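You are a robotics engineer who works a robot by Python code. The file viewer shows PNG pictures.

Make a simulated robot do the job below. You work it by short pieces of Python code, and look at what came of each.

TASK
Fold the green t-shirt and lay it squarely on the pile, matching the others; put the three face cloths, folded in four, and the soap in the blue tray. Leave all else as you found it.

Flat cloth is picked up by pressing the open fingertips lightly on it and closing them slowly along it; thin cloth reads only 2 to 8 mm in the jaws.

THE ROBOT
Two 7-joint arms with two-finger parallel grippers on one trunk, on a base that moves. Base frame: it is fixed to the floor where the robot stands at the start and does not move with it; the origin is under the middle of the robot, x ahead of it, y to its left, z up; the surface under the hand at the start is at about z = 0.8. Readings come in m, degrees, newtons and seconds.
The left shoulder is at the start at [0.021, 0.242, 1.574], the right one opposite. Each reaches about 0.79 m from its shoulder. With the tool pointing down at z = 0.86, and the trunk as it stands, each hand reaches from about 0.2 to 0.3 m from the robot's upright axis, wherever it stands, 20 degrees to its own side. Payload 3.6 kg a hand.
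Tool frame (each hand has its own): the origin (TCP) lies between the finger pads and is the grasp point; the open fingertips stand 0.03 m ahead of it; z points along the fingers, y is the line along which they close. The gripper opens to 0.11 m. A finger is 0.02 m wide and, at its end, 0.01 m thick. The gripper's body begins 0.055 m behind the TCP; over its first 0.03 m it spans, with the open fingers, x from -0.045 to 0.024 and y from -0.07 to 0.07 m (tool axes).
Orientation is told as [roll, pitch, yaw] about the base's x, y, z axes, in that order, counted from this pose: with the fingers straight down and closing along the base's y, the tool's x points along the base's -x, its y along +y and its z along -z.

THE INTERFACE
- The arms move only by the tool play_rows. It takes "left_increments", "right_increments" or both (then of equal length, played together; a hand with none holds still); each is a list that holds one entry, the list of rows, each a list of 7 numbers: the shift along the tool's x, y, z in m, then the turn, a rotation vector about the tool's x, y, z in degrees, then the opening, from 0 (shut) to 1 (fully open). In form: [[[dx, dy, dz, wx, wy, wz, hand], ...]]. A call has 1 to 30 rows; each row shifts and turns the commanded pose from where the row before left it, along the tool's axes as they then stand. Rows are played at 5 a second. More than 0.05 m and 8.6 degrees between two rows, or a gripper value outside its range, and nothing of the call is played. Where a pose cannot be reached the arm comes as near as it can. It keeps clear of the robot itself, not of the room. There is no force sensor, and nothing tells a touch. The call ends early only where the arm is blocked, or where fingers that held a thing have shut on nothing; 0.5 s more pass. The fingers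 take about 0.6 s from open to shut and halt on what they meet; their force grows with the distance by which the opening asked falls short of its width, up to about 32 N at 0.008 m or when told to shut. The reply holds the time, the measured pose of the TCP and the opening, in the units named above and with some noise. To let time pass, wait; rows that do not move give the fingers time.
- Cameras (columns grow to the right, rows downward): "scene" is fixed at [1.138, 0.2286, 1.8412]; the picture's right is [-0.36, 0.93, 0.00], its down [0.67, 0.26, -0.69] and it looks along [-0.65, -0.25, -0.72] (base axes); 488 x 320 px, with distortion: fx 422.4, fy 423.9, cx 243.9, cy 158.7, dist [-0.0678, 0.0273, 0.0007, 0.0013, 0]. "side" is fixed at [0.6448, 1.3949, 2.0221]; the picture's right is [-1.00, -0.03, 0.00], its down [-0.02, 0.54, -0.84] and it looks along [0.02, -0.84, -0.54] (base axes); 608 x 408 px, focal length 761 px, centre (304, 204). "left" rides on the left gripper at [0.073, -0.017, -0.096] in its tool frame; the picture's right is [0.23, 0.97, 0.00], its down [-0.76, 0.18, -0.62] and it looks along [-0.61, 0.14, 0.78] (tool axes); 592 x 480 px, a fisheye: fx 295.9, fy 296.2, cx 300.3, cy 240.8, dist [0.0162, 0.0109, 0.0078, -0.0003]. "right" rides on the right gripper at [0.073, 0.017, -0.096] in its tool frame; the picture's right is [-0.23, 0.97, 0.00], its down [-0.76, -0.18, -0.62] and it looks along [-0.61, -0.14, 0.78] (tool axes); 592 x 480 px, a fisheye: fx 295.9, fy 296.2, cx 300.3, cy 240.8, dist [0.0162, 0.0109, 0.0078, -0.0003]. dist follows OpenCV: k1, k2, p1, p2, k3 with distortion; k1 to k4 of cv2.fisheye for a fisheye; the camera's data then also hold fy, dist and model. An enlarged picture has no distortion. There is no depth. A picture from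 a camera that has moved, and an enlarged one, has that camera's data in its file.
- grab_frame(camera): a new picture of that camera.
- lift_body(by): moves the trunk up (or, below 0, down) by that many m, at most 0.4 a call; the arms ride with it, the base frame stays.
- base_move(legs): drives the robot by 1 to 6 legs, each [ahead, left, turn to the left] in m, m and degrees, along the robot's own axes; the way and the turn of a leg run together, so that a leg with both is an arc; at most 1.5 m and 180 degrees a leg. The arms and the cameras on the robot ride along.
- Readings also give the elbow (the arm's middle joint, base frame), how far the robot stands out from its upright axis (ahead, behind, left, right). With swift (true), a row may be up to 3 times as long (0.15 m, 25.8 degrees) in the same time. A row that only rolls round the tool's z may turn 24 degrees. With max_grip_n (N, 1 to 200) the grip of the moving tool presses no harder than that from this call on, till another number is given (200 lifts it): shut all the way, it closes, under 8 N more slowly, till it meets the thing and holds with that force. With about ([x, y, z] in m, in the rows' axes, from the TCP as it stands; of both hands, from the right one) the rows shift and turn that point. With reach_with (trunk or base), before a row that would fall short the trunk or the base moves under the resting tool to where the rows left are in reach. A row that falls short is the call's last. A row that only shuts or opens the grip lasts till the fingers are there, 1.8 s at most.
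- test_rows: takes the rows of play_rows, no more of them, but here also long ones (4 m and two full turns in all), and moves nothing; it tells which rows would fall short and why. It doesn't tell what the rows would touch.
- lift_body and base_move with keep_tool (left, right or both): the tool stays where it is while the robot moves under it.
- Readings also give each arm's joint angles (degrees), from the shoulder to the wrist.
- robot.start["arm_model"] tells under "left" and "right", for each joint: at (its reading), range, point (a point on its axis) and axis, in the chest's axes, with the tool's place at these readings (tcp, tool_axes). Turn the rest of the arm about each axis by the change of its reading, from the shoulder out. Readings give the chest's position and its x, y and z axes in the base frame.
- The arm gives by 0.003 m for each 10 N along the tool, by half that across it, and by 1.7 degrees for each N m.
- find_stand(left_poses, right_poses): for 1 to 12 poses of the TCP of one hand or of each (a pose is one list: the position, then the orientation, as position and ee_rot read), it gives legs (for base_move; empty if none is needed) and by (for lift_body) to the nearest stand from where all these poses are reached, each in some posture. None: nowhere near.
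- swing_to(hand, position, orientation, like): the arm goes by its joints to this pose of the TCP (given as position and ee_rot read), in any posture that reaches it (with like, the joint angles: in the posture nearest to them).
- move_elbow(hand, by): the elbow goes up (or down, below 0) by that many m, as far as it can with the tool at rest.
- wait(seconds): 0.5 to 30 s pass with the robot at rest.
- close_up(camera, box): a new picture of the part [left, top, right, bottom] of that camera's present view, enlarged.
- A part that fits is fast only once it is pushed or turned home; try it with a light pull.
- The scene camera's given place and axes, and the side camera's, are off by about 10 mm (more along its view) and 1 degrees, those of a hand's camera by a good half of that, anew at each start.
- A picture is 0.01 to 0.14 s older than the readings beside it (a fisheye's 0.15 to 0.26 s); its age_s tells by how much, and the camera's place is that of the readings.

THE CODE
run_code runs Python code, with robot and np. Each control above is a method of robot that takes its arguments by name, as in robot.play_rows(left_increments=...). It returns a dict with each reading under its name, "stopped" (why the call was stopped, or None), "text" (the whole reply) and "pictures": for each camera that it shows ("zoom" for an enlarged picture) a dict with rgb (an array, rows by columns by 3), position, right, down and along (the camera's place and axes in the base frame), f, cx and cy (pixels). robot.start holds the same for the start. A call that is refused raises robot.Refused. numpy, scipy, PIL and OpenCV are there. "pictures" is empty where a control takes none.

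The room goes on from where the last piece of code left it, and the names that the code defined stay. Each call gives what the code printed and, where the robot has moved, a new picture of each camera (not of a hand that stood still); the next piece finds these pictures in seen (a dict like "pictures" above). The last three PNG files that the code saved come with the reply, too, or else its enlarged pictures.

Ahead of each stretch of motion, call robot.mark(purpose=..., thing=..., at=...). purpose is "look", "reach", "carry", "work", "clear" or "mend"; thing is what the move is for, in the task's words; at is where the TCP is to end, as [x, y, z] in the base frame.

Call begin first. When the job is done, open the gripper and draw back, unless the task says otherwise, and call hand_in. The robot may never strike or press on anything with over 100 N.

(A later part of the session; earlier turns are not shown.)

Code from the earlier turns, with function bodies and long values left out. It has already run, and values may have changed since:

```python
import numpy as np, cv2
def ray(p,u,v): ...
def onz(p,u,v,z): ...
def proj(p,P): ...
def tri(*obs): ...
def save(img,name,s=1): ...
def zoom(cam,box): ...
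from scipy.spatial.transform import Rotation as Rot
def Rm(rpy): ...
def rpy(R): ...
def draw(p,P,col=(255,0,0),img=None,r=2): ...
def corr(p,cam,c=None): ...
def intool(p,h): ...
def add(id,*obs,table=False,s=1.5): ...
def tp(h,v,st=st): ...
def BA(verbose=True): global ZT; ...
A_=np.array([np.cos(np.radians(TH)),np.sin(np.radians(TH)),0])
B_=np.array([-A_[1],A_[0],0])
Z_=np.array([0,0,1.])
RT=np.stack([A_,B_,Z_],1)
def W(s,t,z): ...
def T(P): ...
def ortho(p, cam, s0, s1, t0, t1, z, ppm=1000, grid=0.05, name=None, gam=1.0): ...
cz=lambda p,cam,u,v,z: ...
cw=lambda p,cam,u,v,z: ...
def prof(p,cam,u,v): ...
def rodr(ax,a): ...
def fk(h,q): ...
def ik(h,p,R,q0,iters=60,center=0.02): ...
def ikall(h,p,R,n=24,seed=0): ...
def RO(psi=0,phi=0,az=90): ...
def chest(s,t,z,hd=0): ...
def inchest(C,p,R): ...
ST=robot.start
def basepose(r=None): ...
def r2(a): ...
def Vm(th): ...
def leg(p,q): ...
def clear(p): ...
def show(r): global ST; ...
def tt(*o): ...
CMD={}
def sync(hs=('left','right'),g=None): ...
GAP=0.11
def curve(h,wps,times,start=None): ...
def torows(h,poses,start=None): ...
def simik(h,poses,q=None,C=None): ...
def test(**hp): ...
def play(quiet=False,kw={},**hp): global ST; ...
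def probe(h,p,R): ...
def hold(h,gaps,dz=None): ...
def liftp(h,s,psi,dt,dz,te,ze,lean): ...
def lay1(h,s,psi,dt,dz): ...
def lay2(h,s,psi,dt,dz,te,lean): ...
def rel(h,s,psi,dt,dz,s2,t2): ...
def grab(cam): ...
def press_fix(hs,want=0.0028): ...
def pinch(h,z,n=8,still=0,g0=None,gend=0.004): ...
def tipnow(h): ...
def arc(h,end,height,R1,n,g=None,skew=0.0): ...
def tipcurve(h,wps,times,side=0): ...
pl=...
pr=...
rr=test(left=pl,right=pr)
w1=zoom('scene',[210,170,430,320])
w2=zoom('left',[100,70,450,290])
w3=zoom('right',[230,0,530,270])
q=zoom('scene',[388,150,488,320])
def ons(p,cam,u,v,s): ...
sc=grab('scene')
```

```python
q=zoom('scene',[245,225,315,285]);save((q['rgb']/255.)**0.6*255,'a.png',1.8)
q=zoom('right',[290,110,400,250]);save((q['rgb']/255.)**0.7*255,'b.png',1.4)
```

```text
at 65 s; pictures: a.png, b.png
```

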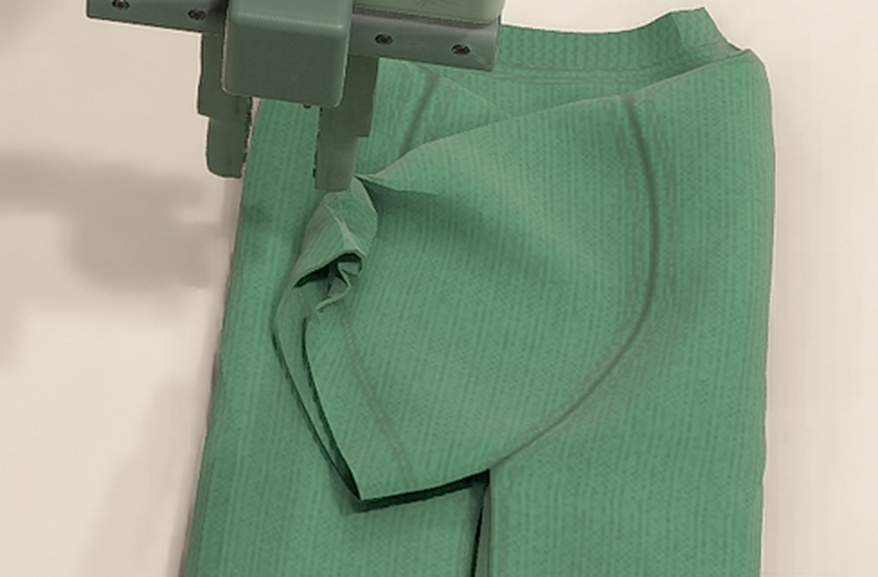

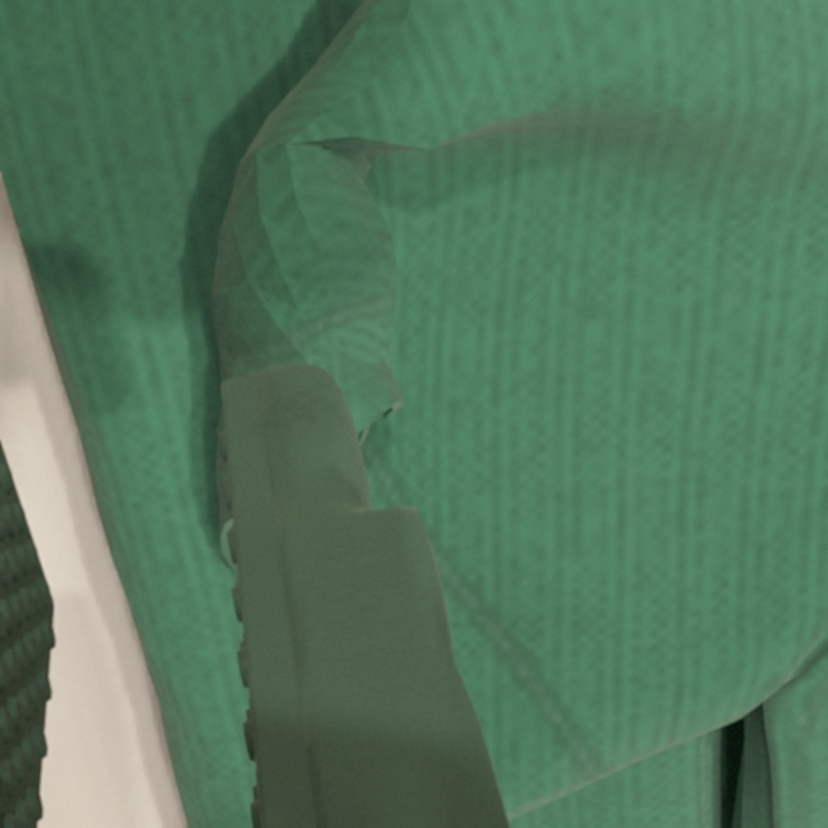

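```python
def RL(psi,ls=0,lt=0,first='t'):
    """wrist leans toward +s by ls and toward +t by lt; first='t' keeps a closing line along s in the s-z plane"""
    Rs=Rot.from_rotvec(B_*np.radians(ls)).as_matrix();Rt=Rot.from_rotvec(-A_*np.radians(lt)).as_matrix()
    return (Rs@Rt if first=='t' else Rt@Rs)@RO(psi)
def hold_n(h,n): return [tuple(CMD[h])]*n
pl=tipcurve('left',[((0.508,-0.39,0.86),RL(-150,3,0),0.045),((0.506,-0.404,0.835),RL(-180,5,2),0.05)],[9,15])
pr=tipcurve('right',[((0.33,-0.32,0.875),RL(45,2,10),0.035),((0.48,-0.28,0.86),RL(5,5,20),0.05),((0.506,-0.28,0.835),RL(0,5,20),0.05)],[6,12,15])
rr=test(left=pl,right=pr);ql=simik('left',pl);qr=simik('right',pr)
```

```text
right hand would fall short: row 13, 14, 15 (row 13: joint 2 at its end (1 is at the shoulder); short by 0.008 m and 1.0 degrees; no clear posture reaches the last pose from here; it does with the base 0.071 m ahead and 0.071 to the left; it does with the tool turned by [4.0, -14.0, 5.0] degrees about the base axes; with reach_with the robot looks for a place from which the rows are in reach)
    left 2 [ 0.511 -0.373  0.883] [  78.   33.  -80.   80.  106. -103.  -32.] err 0.000 0.0 elb [ 0.7  -0.15  1.1 ] wr [ 0.51 -0.37  1.07]
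    left 5 [ 0.51  -0.382  0.887] [  77.   32.  -77.   78.  106. -104.  -53.] err 0.000 0.0 elb [ 0.7  -0.16  1.1 ] wr [ 0.52 -0.38  1.08]
    left 8 [ 0.51 -0.39  0.89] [  77.   31.  -75.   75.  107. -105.  -75.] err 0.000 0.0 elb [ 0.69 -0.16  1.09] wr [ 0.52 -0.39  1.08]
    left 11 [ 0.509 -0.398  0.877] [  74.   30.  -73.   72.  103. -103.  -93.] err 0.000 0.0 elb [ 0.69 -0.16  1.08] wr [ 0.52 -0.39  1.07]
    left 14 [ 0.509 -0.403  0.865] [  72.   29.  -70.   70.  101. -101. -111.] err 0.000 0.0 elb [ 0.68 -0.15  1.07] wr [ 0.53 -0.4   1.05]
    right 2 [ 0.244 -0.367  0.895] [  98.   15. -111.   78.  112.  -80.   19.] err 0.000 0.0 elb [ 0.02 -0.2   1.18] wr [ 0.24 -0.35  1.08]
    right 5 [ 0.331 -0.315  0.905] [  98.    4. -109.   84.  106.  -85.   62.] err 0.000 0.0 elb [ 0.07 -0.2   1.18] wr [ 0.34 -0.28  1.09]
    right 8 [ 0.415 -0.285  0.899] [  94.   -9. -106.   77.  101.  -91.   92.] err 0.000 0.0 elb [ 0.15 -0.19  1.16] wr [ 0.42 -0.24  1.08]
    right 11 [ 0.482 -0.27   0.888] [  87.  -23. -103.   62.   94.  -99.  114.] err 0.000 0.0 elb [ 0.22 -0.16  1.13] wr [ 0.5  -0.21  1.07]
    right 12 [ 0.495 -0.27   0.88 ] [  83.  -23. -100.   57.   90. -100.  114.] err 0.027 2.5 elb [ 0.22 -0.15  1.11] wr [ 0.49 -0.22  1.05]
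    right 13 [ 0.504 -0.27   0.869] [  79.  -23.  -97.   52.   86. -101.  113.] err 0.052 4.7 elb [ 0.22 -0.15  1.09] wr [ 0.49 -0.24  1.04]
    right 14 [ 0.508 -0.27   0.863] [  76.  -23.  -95.   50.   82. -101.  114.] err 0.063 5.6 elb [ 0.22 -0.14  1.08] wr [ 0.49 -0.24  1.03]
at 65 s; pictures: scene, side
```

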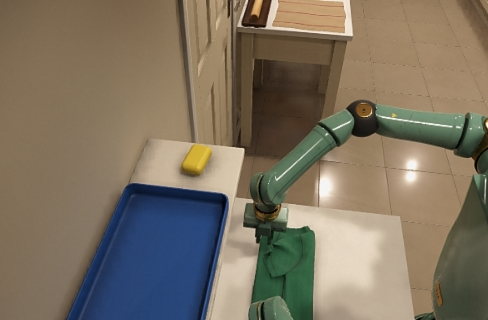

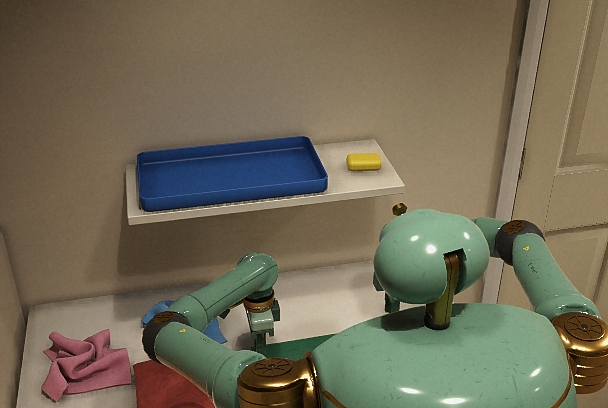

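```python
robot.mark(purpose='reach',thing='green t-shirt',at=W(0.51,-0.3435,0.835).tolist())
pl=tipcurve('left',[((0.511,-0.35,0.852),RL(-150,4,0),0.04),((0.512,-0.3435,0.828),RL(-180,6,0),0.044)],[8,13])
pr=curve('right',[((0.11,-0.36,0.92),RL(90,-12,0),0.06),((0.01,-0.32,0.95),RL(90,-30,0),0.09)],[6,13])
rr=test(left=pl,right=pr)
if 'every row' in rr['text']: r=play(left=pl,right=pr)
w2=zoom('left',[170,60,450,290]);save((w2['rgb']/255.)**0.6*255,'a.png',1.4)
ortho(w2,'left',0.42,0.58,-0.46,-0.24,0.810,ppm=3000,grid=0.02,name='b.png',gam=0.6);
```

```text
every row is in reach
t 68.4 stopped None base [  0.316   0.182 -90.15 ] chest z 1.1933
  left [ 0.515  -0.3448  0.8569] rot [5.8, 0.2, 104.3] gap 0.0432 q [68.9, 37.9, -72.4, 87.2, 102.0, -100.1, -102.7] elb [ 0.72 -0.13  1.07]
  right [ 0.0101 -0.3201  0.9496] rot [-0.2, -29.9, 14.3] gap 0.09 q [99.3, 61.8, -105.6, 90.2, 140.9, -74.9, -51.7] elb [-0.19 -0.06  1.19]
  err left [-0.1 -1.3 -0.9] mm [-0.2 -0.2  0.2] gap 0.0432
  err right [ 0.1 -0.1 -0.4] mm [-0.2  0.1  0.1] gap 0.09
at 68 s; pictures: scene, right, left, side, a.png, b.png
```

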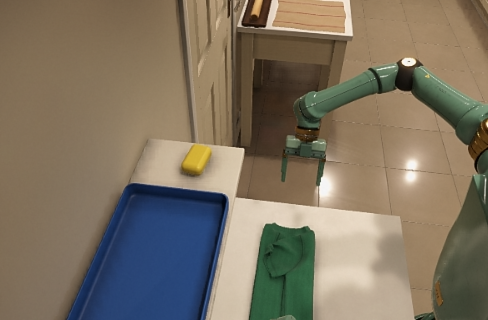

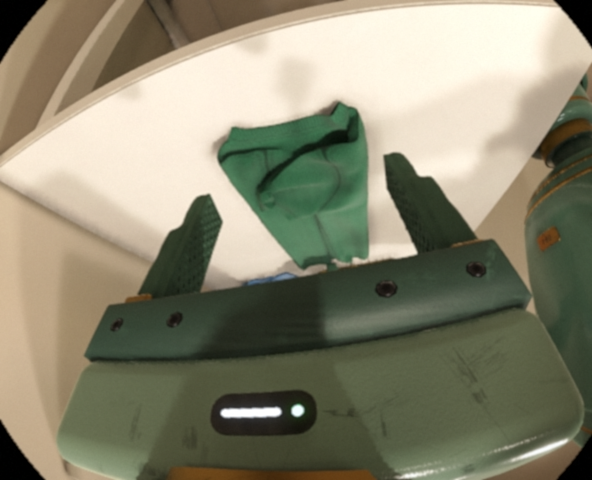

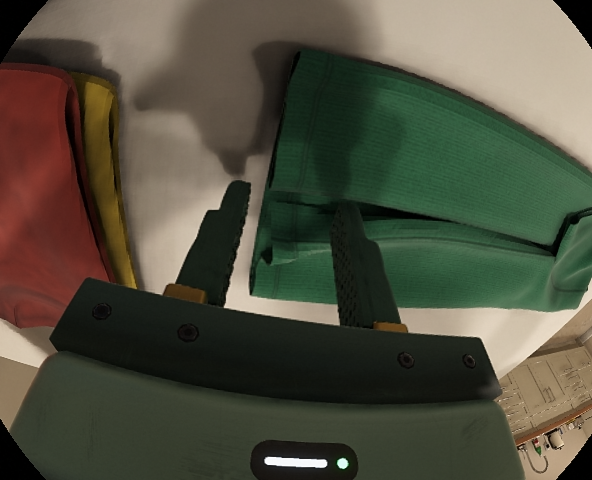

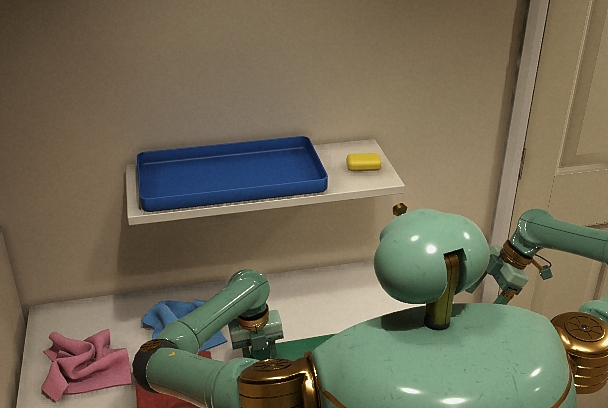

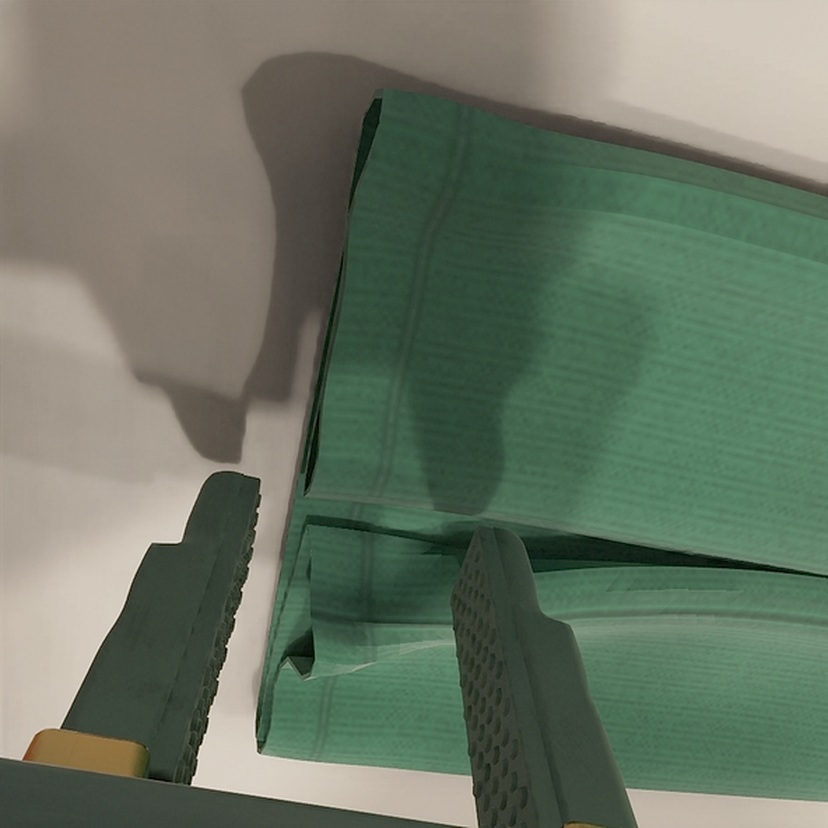

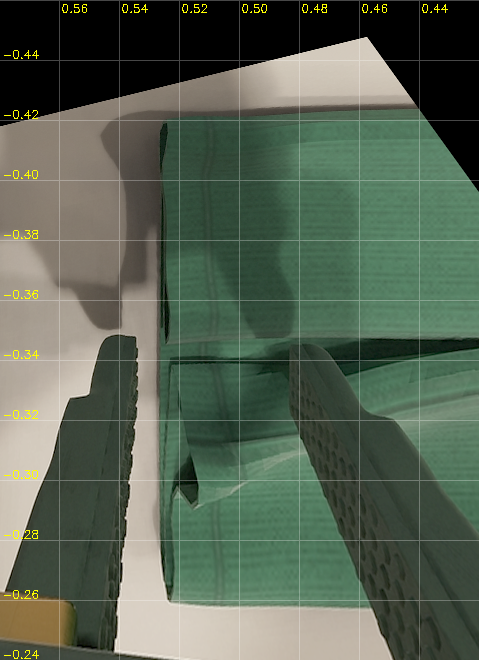

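```python
def edge_poses(h,Rf,inner,out_dir,g0,hs,zt,press=0.0025,n=9,maxlean=12,gend=0.005,hover=0.02):
    """inner: (s,t) of the inner finger's pad face; out_dir: table direction to the outer finger; Rf: upright orientation; hs: stack thickness"""
    d=RT@np.r_[out_dir,0];d/=np.linalg.norm(d);ax=np.cross(Z_,d)
    def pose(g,dz):
        ge=max(g,gend);dl=min(np.arcsin(min(1,hs/(ge+0.008))),np.radians(maxlean))
        R=Rot.from_rotvec(ax*dl).as_matrix()@Rf
        c=W(inner[0],inner[1],zt)+d*ge/2*np.cos(dl)+Z_*((ge/2+0.004)*np.sin(dl)+dz)
        return (c-0.03*R[:,2],R,g/GAP)
    down=[pose(g0,z) for z in (hover*0.5,hover*0.15,-press)]
    close=[pose(g0*(1-i/n),-press) for i in range(1,n+1)]
    return down,close+[close[-1]]
dn,cl=edge_poses('left',RO(-180),(0.484,-0.3435),(1,0),0.047,0.004,0.8035)
r=play(left=dn,quiet=True)
e=ST['left_position'][2]-CMD['left'][0][2];print(e)
if 0.001<e<0.005: r=play(left=cl)
w2=zoom('left',[200,100,400,290]);save((w2['rgb']/255.)**0.55*255,'a.png',1.4)
```

```text
err left [ 0.2 -1.   2.9] mm [-0.2 -0.5  0.2] gap 0.0473
0.0028794440322127413
t 76.3 stopped None base [  0.316   0.182 -90.15 ] chest z 1.1935
  left [ 0.4969 -0.3447  0.8358] rot [11.1, 0.2, 104.5] gap 0.0067 q [65.0, 36.1, -70.2, 84.4, 100.0, -93.9, -107.7] elb [ 0.72 -0.12  1.05]
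  right [ 0.0105 -0.3189  0.9503] rot [-0.3, -29.9, 14.3] gap 0.09 q [99.4, 61.7, -105.6, 90.2, 140.8, -74.9, -51.7] elb [-0.19 -0.06  1.19]
  err left [ 4.2 -1.2  4.1] mm [-0.2 -0.9  0.4] gap 0.0067
at 76 s; pictures: scene, left, side, a.png
```

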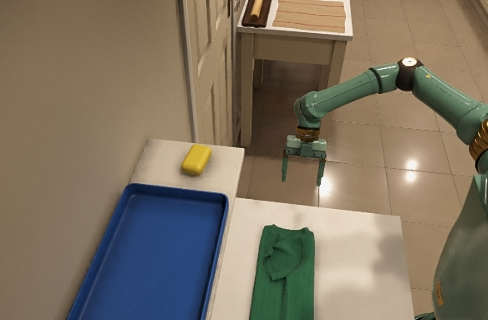

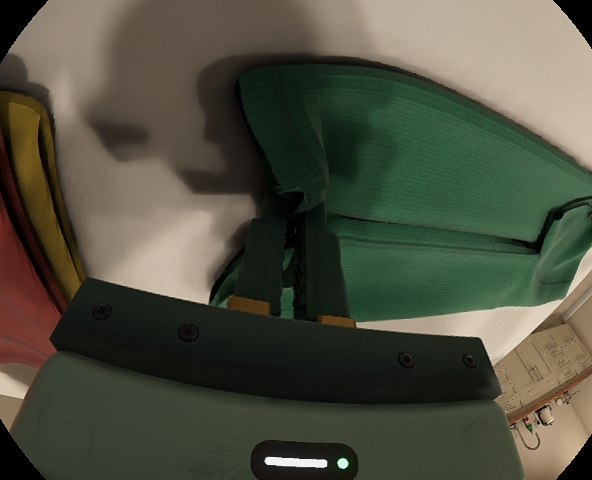

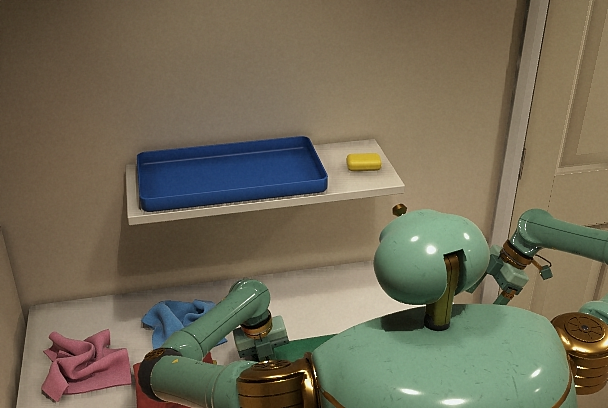

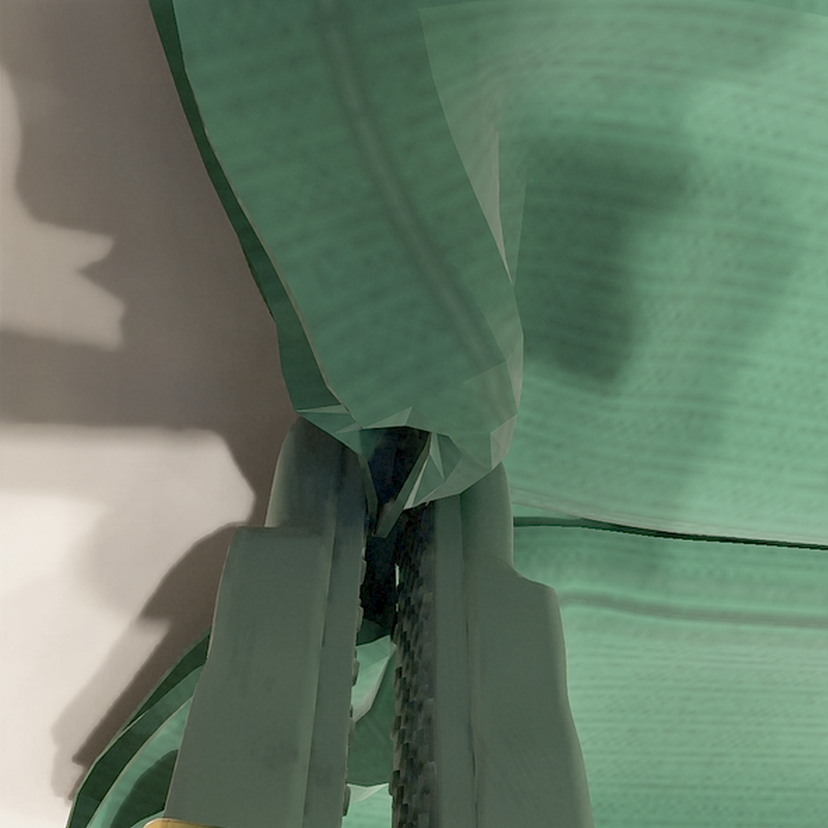

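```python
robot.mark(purpose='work',thing='green t-shirt',at=W(0.61,-0.338,0.975).tolist())
pl=tipcurve('left',[((0.505,-0.3435,0.835),RL(-180,16,0),None),((0.56,-0.341,0.90),RL(-180,25,0),None),((0.595,-0.339,0.945),RL(-180,25,0),None)],[3,8,13])
rr=test(left=pl)
if 'every row' in rr['text']: r=play(left=pl)
w1=zoom('scene',[210,170,430,320]);w2=zoom('left',[170,60,560,330]);w3=zoom('right',[210,100,410,290])
```

```text
every row is in reach
t 79.4 stopped None base [  0.316   0.182 -90.15 ] chest z 1.1935
  left [ 0.6078 -0.3394  0.9714] rot [24.8, 0.2, 104.3] gap 0.006 q [70.7, 56.0, -58.8, 89.4, 128.4, -102.7, -118.7] elb [ 0.8  -0.07  1.11]
  right [ 0.0102 -0.32    0.9495] rot [-0.2, -29.9, 14.3] gap 0.09 q [99.4, 61.7, -105.6, 90.2, 140.8, -74.9, -51.7] elb [-0.19 -0.06  1.19]
  err left [ 0.1 -0.4 -0.8] mm [-0.2 -0.2  0.2] gap 0.006
at 79 s; pictures: scene, left, side, 136_zoom.png, 137_zoom.png, 138_zoom.png
```

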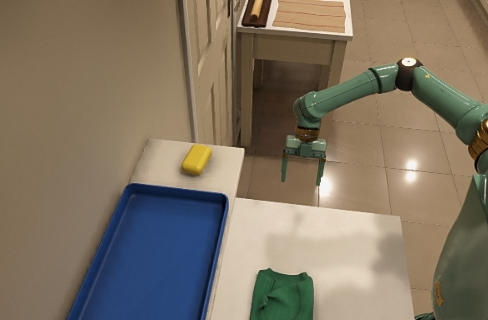

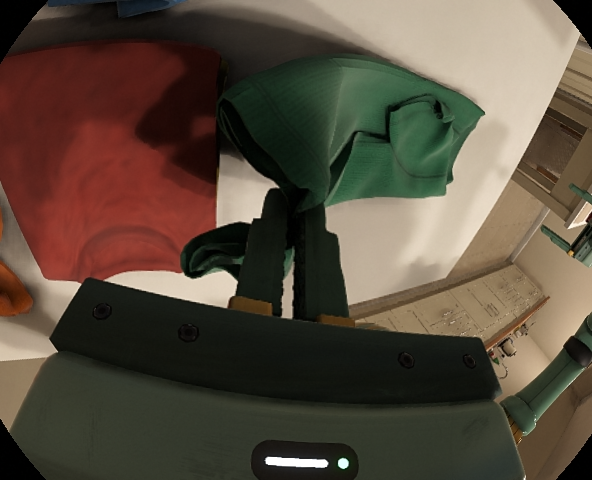

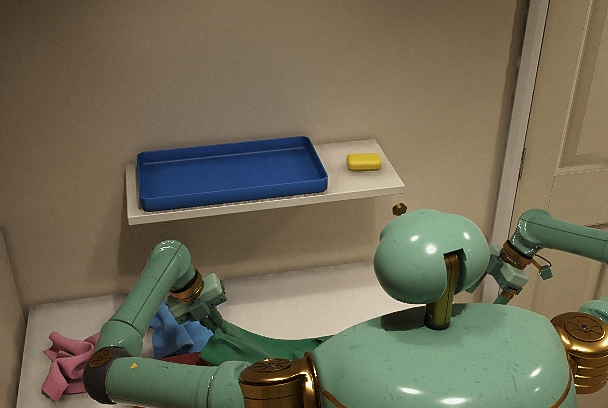

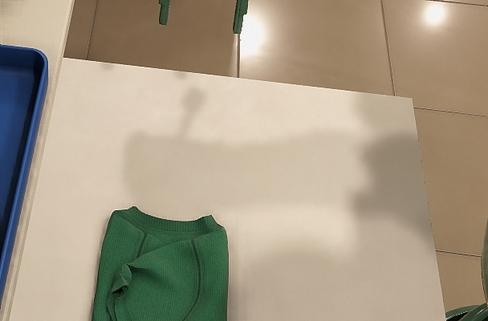

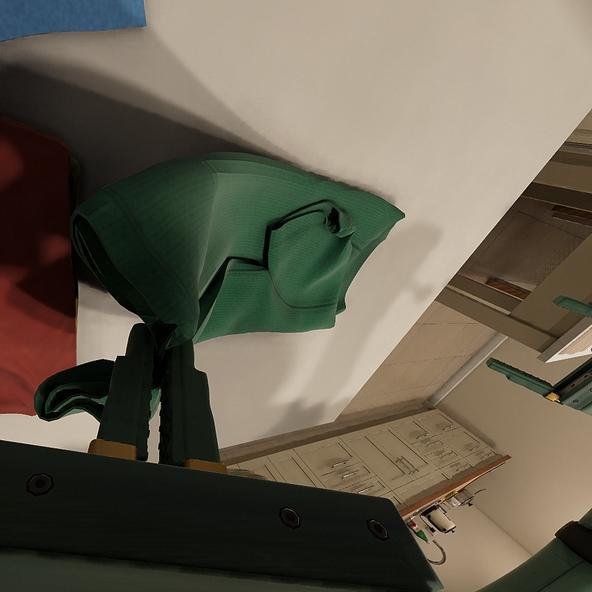

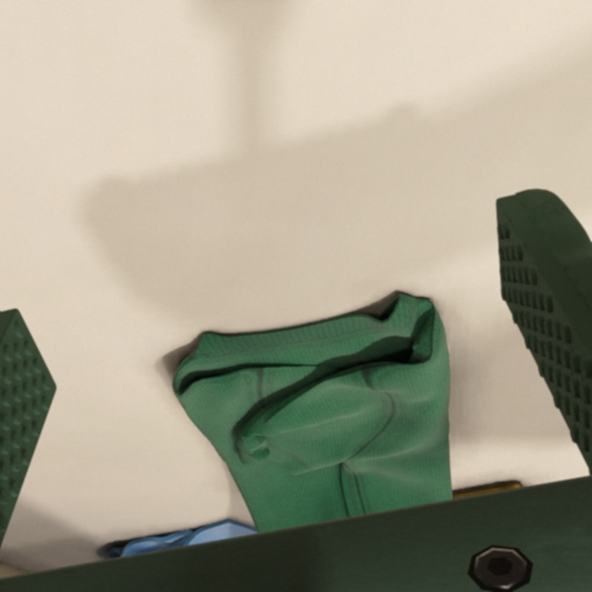

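```python
ortho(w1,'scene',0.15,0.42,-0.48,-0.2,0.806,ppm=2500,grid=0.02,name='a.png',gam=0.8)
ortho(w2,'left',0.15,0.42,-0.48,-0.2,0.808,ppm=2500,grid=0.02,name='b.png',gam=0.7);
```

```text
at 79 s; pictures: a.png, b.png
```

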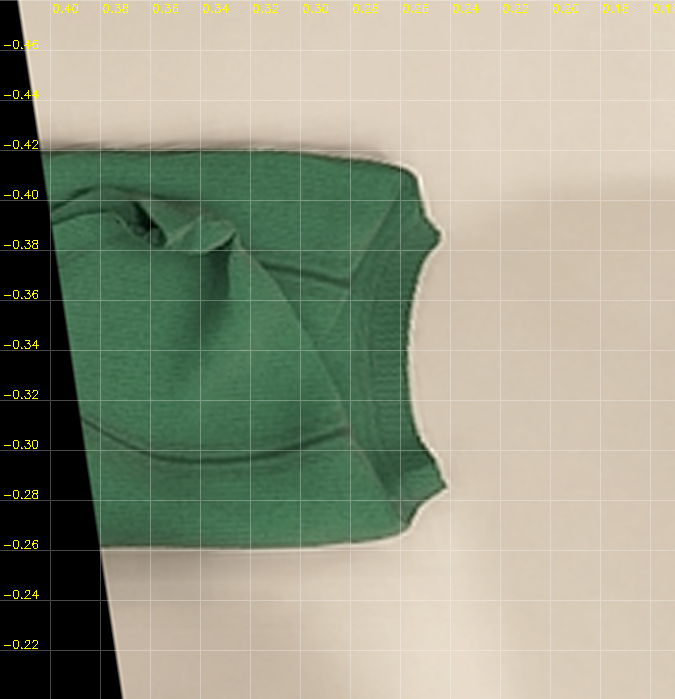

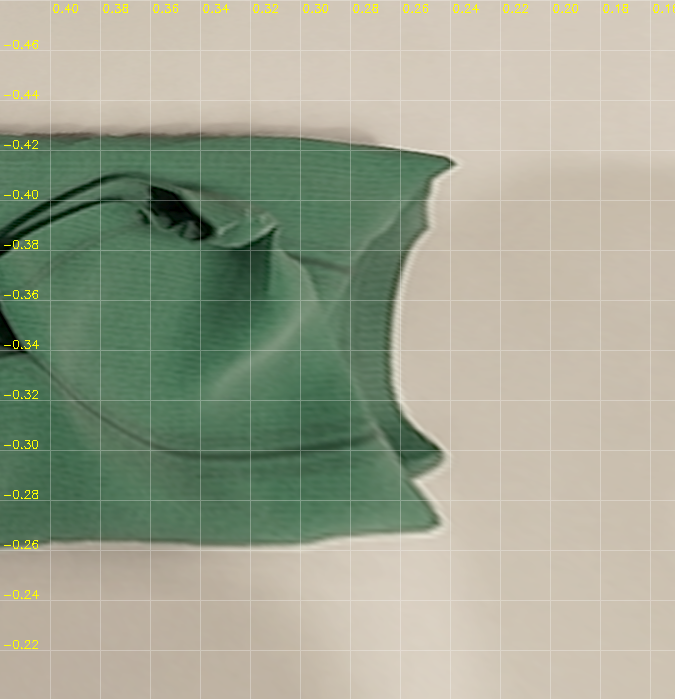

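```python
robot.mark(purpose='work',thing='green t-shirt',at=W(0.29,-0.343,0.865).tolist())
pl=tipcurve('left',[((0.52,-0.341,0.958),RL(-180,14,0),None),((0.44,-0.343,0.952),RL(-180,0,0),None),((0.355,-0.343,0.905),RL(-180,-12,0),None),((0.298,-0.343,0.84),RL(-180,-18,0),None)],[4,8,12,18])
rr=test(left=pl)
if 'every row' in rr['text']: r=play(left=pl)
w1=zoom('scene',[220,220,360,320]);w2=zoom('left',[100,0,500,330]);w3=zoom('right',[210,100,410,290])
```

```text
every row is in reach
t 83.2 stopped None base [  0.316   0.182 -90.15 ] chest z 1.193
  left [ 0.289  -0.344   0.8665] rot [-18.2, 0.2, 104.4] gap 0.0058 q [81.8, -12.1, -92.4, 46.0, 107.9, -117.4, -79.9] elb [ 0.46 -0.18  1.1 ]
  right [ 0.0099 -0.3199  0.9494] rot [-0.2, -29.9, 14.3] gap 0.09 q [99.4, 61.8, -105.6, 90.3, 140.8, -74.9, -51.6] elb [-0.19 -0.06  1.19]
  err left [ 0.2 -1.  -2. ] mm [-0.2 -0.2  0.3] gap 0.0058
at 84 s; pictures: scene, left, side, 142_zoom.png, 143_zoom.png, 144_zoom.png
```

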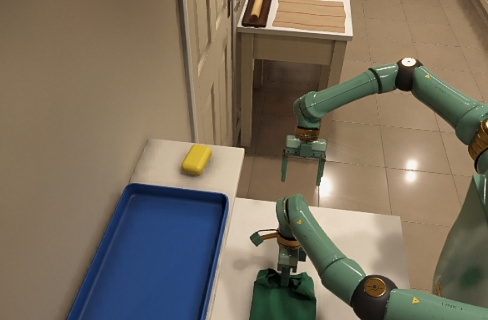

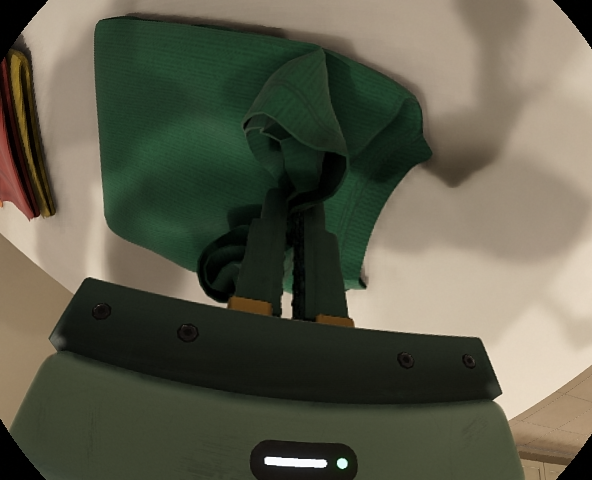

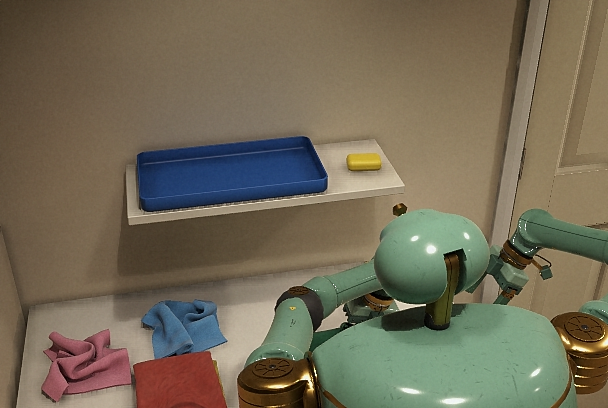

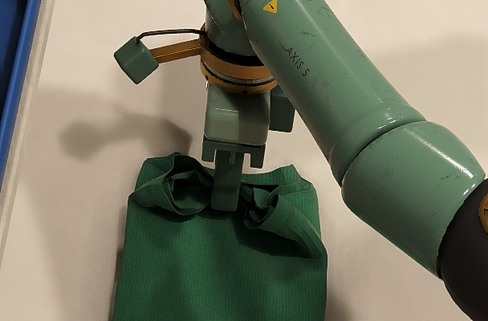

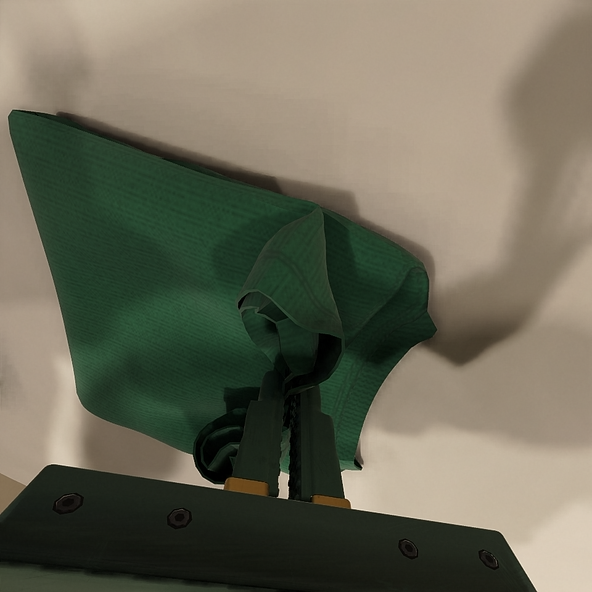

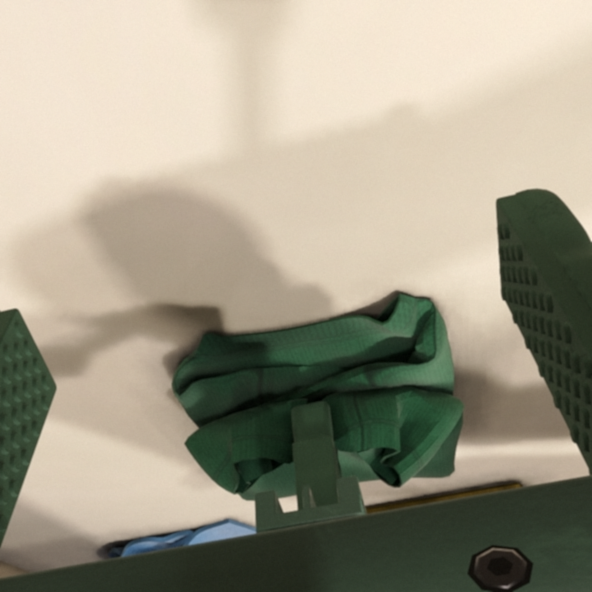

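```python
Lp=seen['left']
print([cz(Lp,'left',u,v,0.817).round(3) for u,v in [(97,25),(98,120),(106,218),(130,14),(320,45),(420,100),(378,220)]])
print([cz(Lp,'left',u,v,0.806).round(3) for u,v in [(378,220),(431,155)]])
ortho(w1,'scene',0.2,0.42,-0.48,-0.2,0.82,ppm=2500,grid=0.02,name='a.png',gam=0.7);
```

```text
[array([ 0.474, -0.421,  0.817]), array([ 0.472, -0.349,  0.817]), array([ 0.476, -0.255,  0.817]), array([ 0.439, -0.428,  0.817]), array([ 0.312, -0.423,  0.817]), array([ 0.259, -0.413,  0.817]), array([ 0.256, -0.346,  0.817])]
[array([ 0.255, -0.34 ,  0.806]), array([ 0.242, -0.388,  0.806])]
at 84 s; pictures: a.png
```

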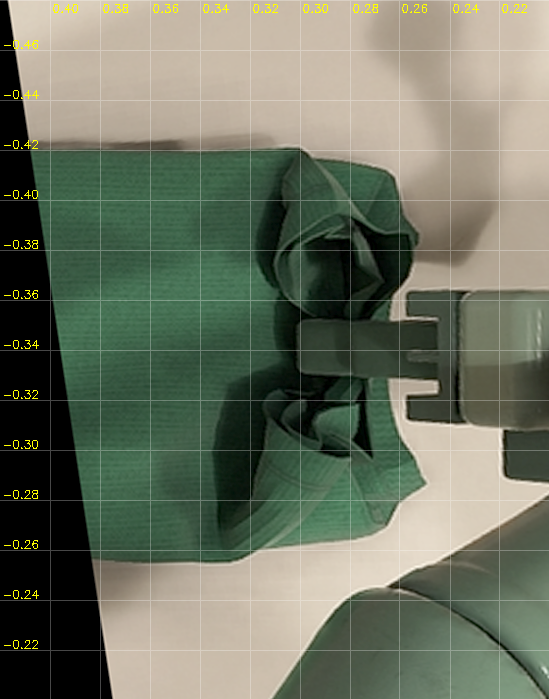

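```python
robot.mark(purpose='work',thing='green t-shirt',at=W(0.245,-0.343,0.885).tolist())
pl=tipcurve('left',[((0.293,-0.343,0.838),RL(-180,-24,0),None),((0.294,-0.343,0.836),RL(-180,-16,0),0.024),((0.283,-0.343,0.824),RL(-180,-6,0),None),((0.257,-0.343,0.821),RL(-180,-2,4),None),((0.262,-0.343,0.86),RL(-180,0,6),0.04)],[2,5,8,12,16],side=(1,0,0))
rr=test(left=pl)
if 'every row' in rr['text']: r=play(left=pl)
w1=zoom('scene',[220,220,360,320]);w2=zoom('left',[40,0,440,330]);w3=zoom('right',[210,100,410,290])
```

```text
every row is in reach
t 87.3 stopped None base [  0.316   0.182 -90.15 ] chest z 1.1935
  left [ 0.2364 -0.3405  0.8881] rot [-0.4, 6.2, 104.1] gap 0.0401 q [79.4, -6.6, -83.3, 61.0, 96.4, -104.5, -79.7] elb [ 0.49 -0.18  1.1 ]
  right [ 0.0099 -0.3199  0.9493] rot [-0.2, -29.9, 14.3] gap 0.09 q [99.3, 61.7, -105.6, 90.2, 140.8, -74.9, -51.7] elb [-0.19 -0.06  1.19]
  err left [-0.6 -0.7 -1.7] mm [-0.2 -0.4 -0. ] gap 0.0401
at 87 s; pictures: scene, left, side, 148_zoom.png, 149_zoom.png, 150_zoom.png
```

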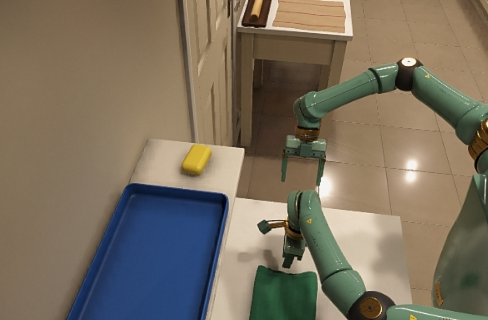

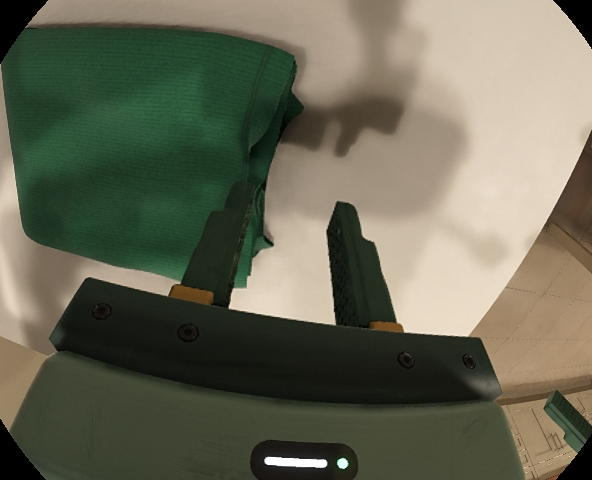

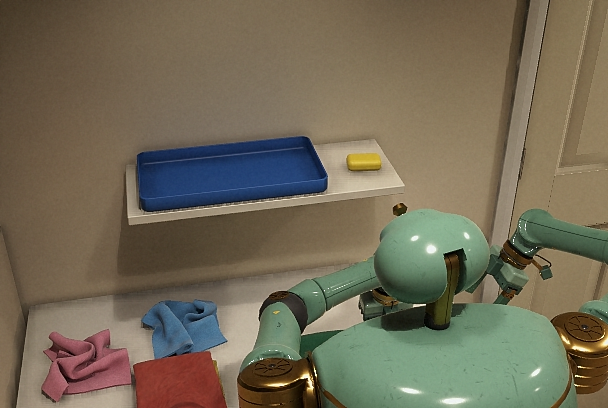

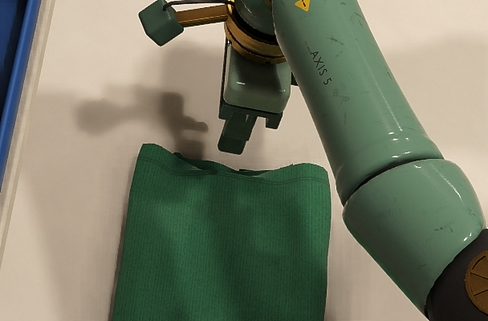

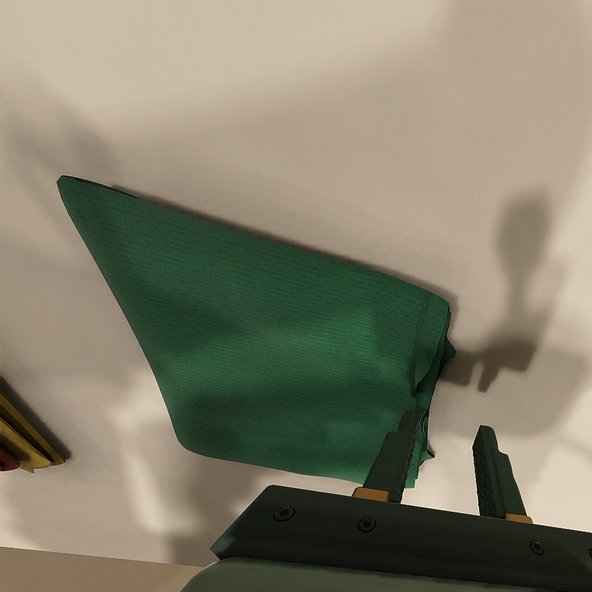

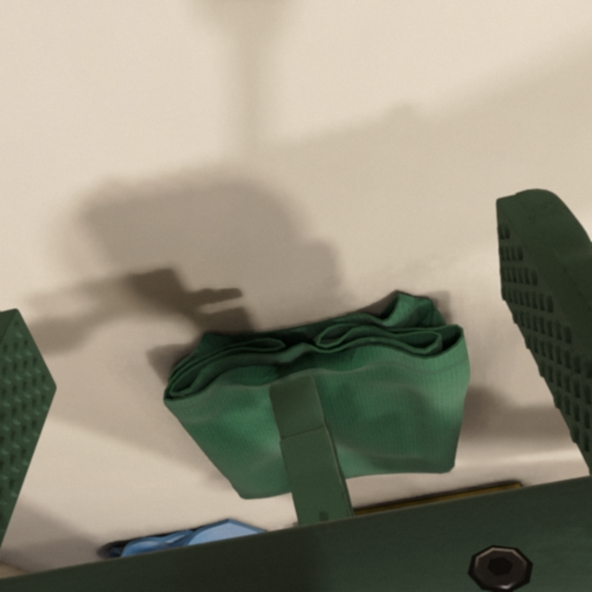

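```python
ortho(w2,'left',0.2,0.52,-0.46,-0.22,0.818,ppm=2500,grid=0.02,name='a.png',gam=0.6)
ortho(w1,'scene',0.2,0.42,-0.46,-0.22,0.818,ppm=2500,grid=0.02,name='b.png',gam=0.7)
w4=zoom('right',[250,170,380,260]);save((w4['rgb']/255.)**0.7*255,'c.png',1.6)
print(cz(seen['left'],'left',304,107,0.806),cz(seen['left'],'left',274,244,0.806),cz(seen['left'],'left',266,178,0.805))
```

```text
[ 0.2413 -0.3903  0.806 ] [ 0.2402 -0.2901  0.806 ] [ 0.2551 -0.339   0.805 ]
at 87 s; pictures: a.png, b.png, c.png
```

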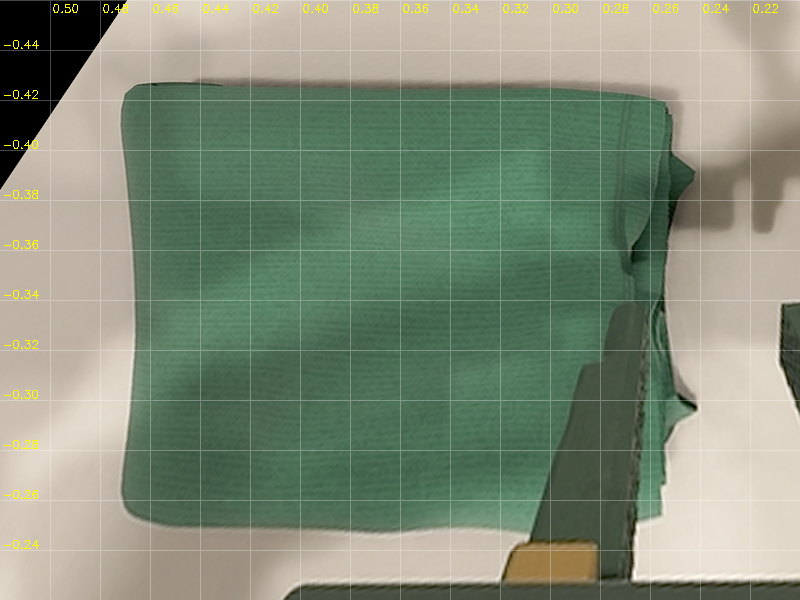

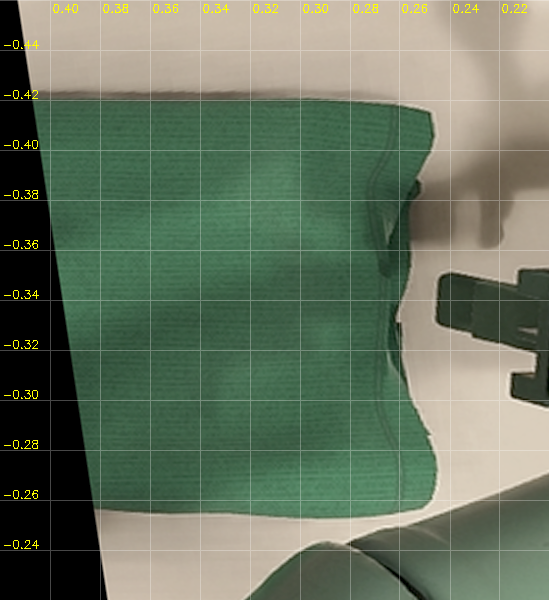

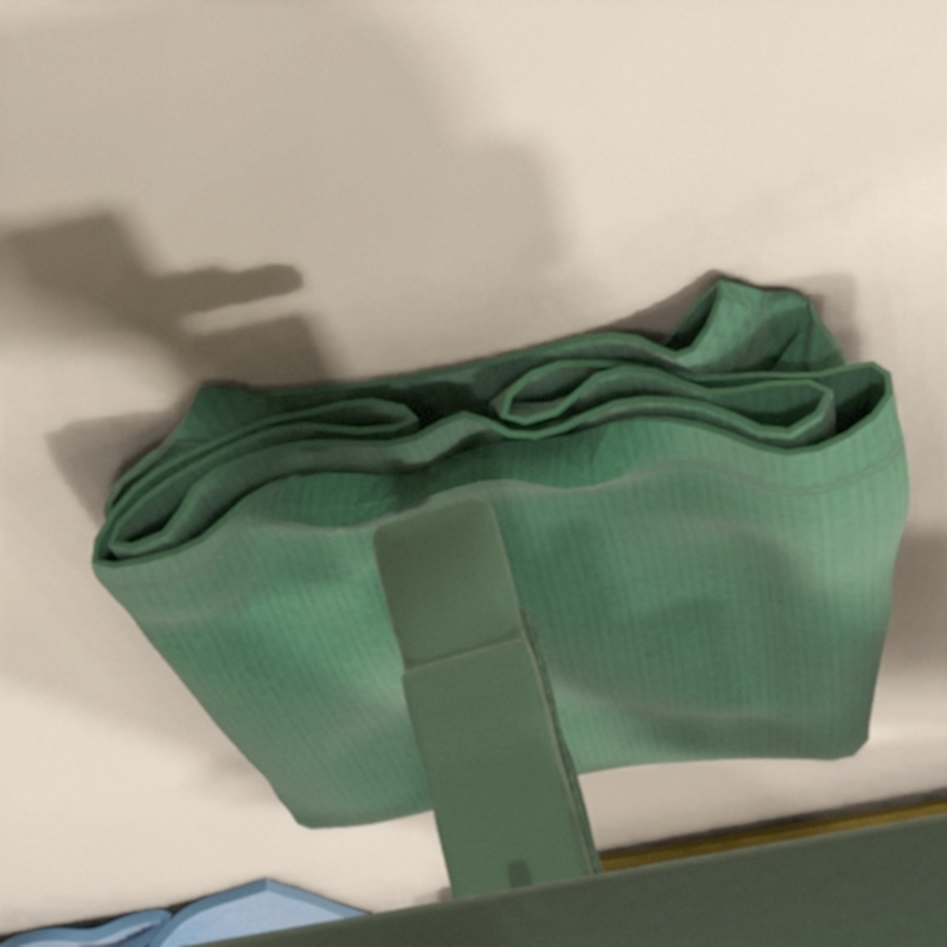

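```python
robot.mark(purpose='reach',thing='green t-shirt',at=W(0.275,-0.34,0.837).tolist())
dn,cl=edge_poses('left',RO(-180),(0.306,-0.339),(-1,0),0.058,0.009,0.8035,n=10,maxlean=15,gend=0.01,hover=0.03,press=0.003)
p0=dn[0];pre=curve('left',[(T(p0[0])+[0,0,0.015],p0[1],0.058)],[4])
rr=test(left=pre+dn+cl)
r=play(left=pre+dn,quiet=True)
e=ST['left_position'][2]-CMD['left'][0][2];print(e)
w2=zoom('left',[190,100,410,290]);save((w2['rgb']/255.)**0.55*255,'a.png',1.4)
w4=zoom('right',[250,170,380,260]);save((w4['rgb']/255.)**0.7*255,'c.png',1.4)
```

```text
every row is in reach
  err left [ 0.5 -1.7  3.6] mm [-0.3 -0.1  0.2] gap 0.0576
0.003580234475859201
at 90 s; pictures: scene, left, side, a.png, c.png
```

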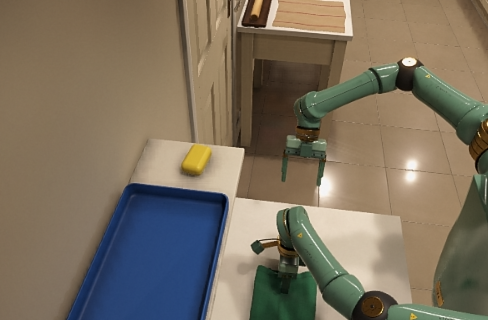

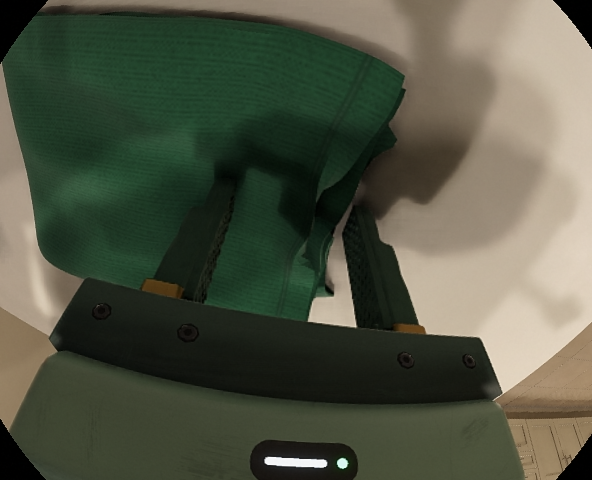

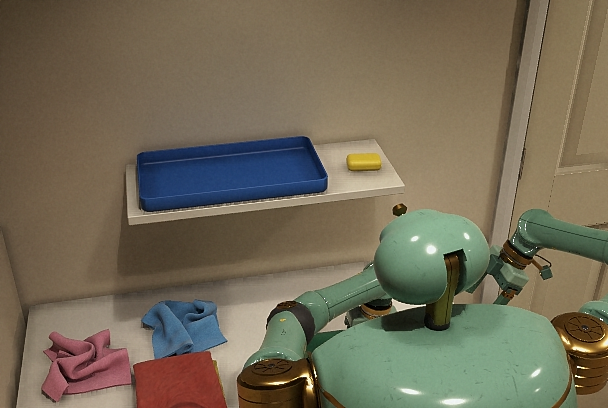

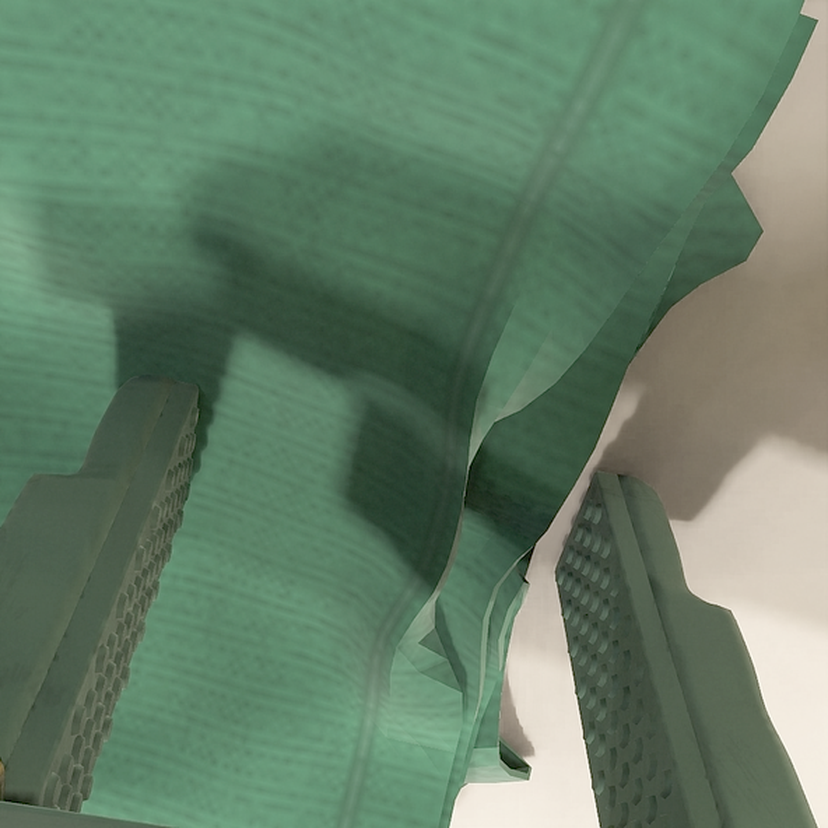

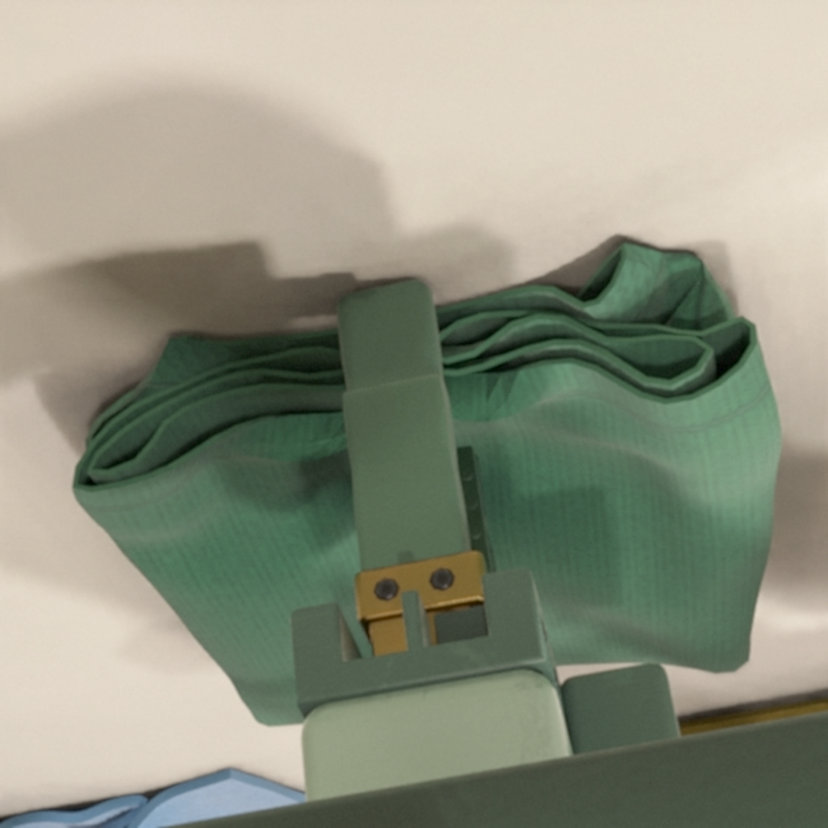

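```python
dn,cl=edge_poses('left',RO(-180),(0.306,-0.339),(-1,0),0.058,0.009,0.8035,n=10,maxlean=25,gend=0.012,hover=0.03,press=0.0025)
rr=test(left=cl)
if 'every row' in rr['text']:
    r=play(left=cl)
    robot.mark(purpose='carry',thing='green t-shirt',at=W(0.697,-0.37,1.05).tolist())
    pl=tipcurve('left',[((0.305,-0.339,0.84),RL(-180,-18,0),None),((0.325,-0.339,0.885),RL(-180,-10,0),None)],[3,7])
    r=play(left=pl)
w2=zoom('left',[100,20,460,320]);save((w2['rgb']/255.)**0.55*255,'a.png',1.4)
w4=zoom('right',[230,150,400,280]);save((w4['rgb']/255.)**0.7*255,'c.png',1.4)
```

```text
every row is in reach
t 95.2 stopped None base [  0.316   0.182 -90.15 ] chest z 1.1934
  left [ 0.2844 -0.3398  0.8361] rot [-25.1, 0.2, 103.9] gap 0.0074 q [76.1, -23.5, -90.2, 25.4, 97.0, -117.3, -88.1] elb [ 0.4  -0.14  1.09]
  right [ 0.0094 -0.3192  0.9497] rot [-0.2, -29.9, 14.3] gap 0.09 q [99.4, 61.7, -105.6, 90.2, 140.8, -74.9, -51.7] elb [-0.19 -0.06  1.19]
  err left [-3.5 -0.8  3.7] mm [-0.2 -0.1 -0.2] gap 0.0074
t 97.7 stopped None base [  0.316   0.182 -90.15 ] chest z 1.1936
  left [ 0.3195 -0.34    0.9122] rot [-10.3, 0.3, 104.2] gap 0.0067 q [83.0, 2.0, -84.1, 67.9, 111.4, -121.9, -72.7] elb [ 0.54 -0.19  1.11]
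  right [ 0.0099 -0.3201  0.9496] rot [-0.2, -29.9, 14.3] gap 0.09 q [99.4, 61.7, -105.6, 90.2, 140.8, -74.9, -51.7] elb [-0.19 -0.06  1.19]
  err left [-0.3 -1.  -2.3] mm [-0.3 -0.3  0.1] gap 0.0067
at 99 s; pictures: scene, left, side, a.png, c.png
```

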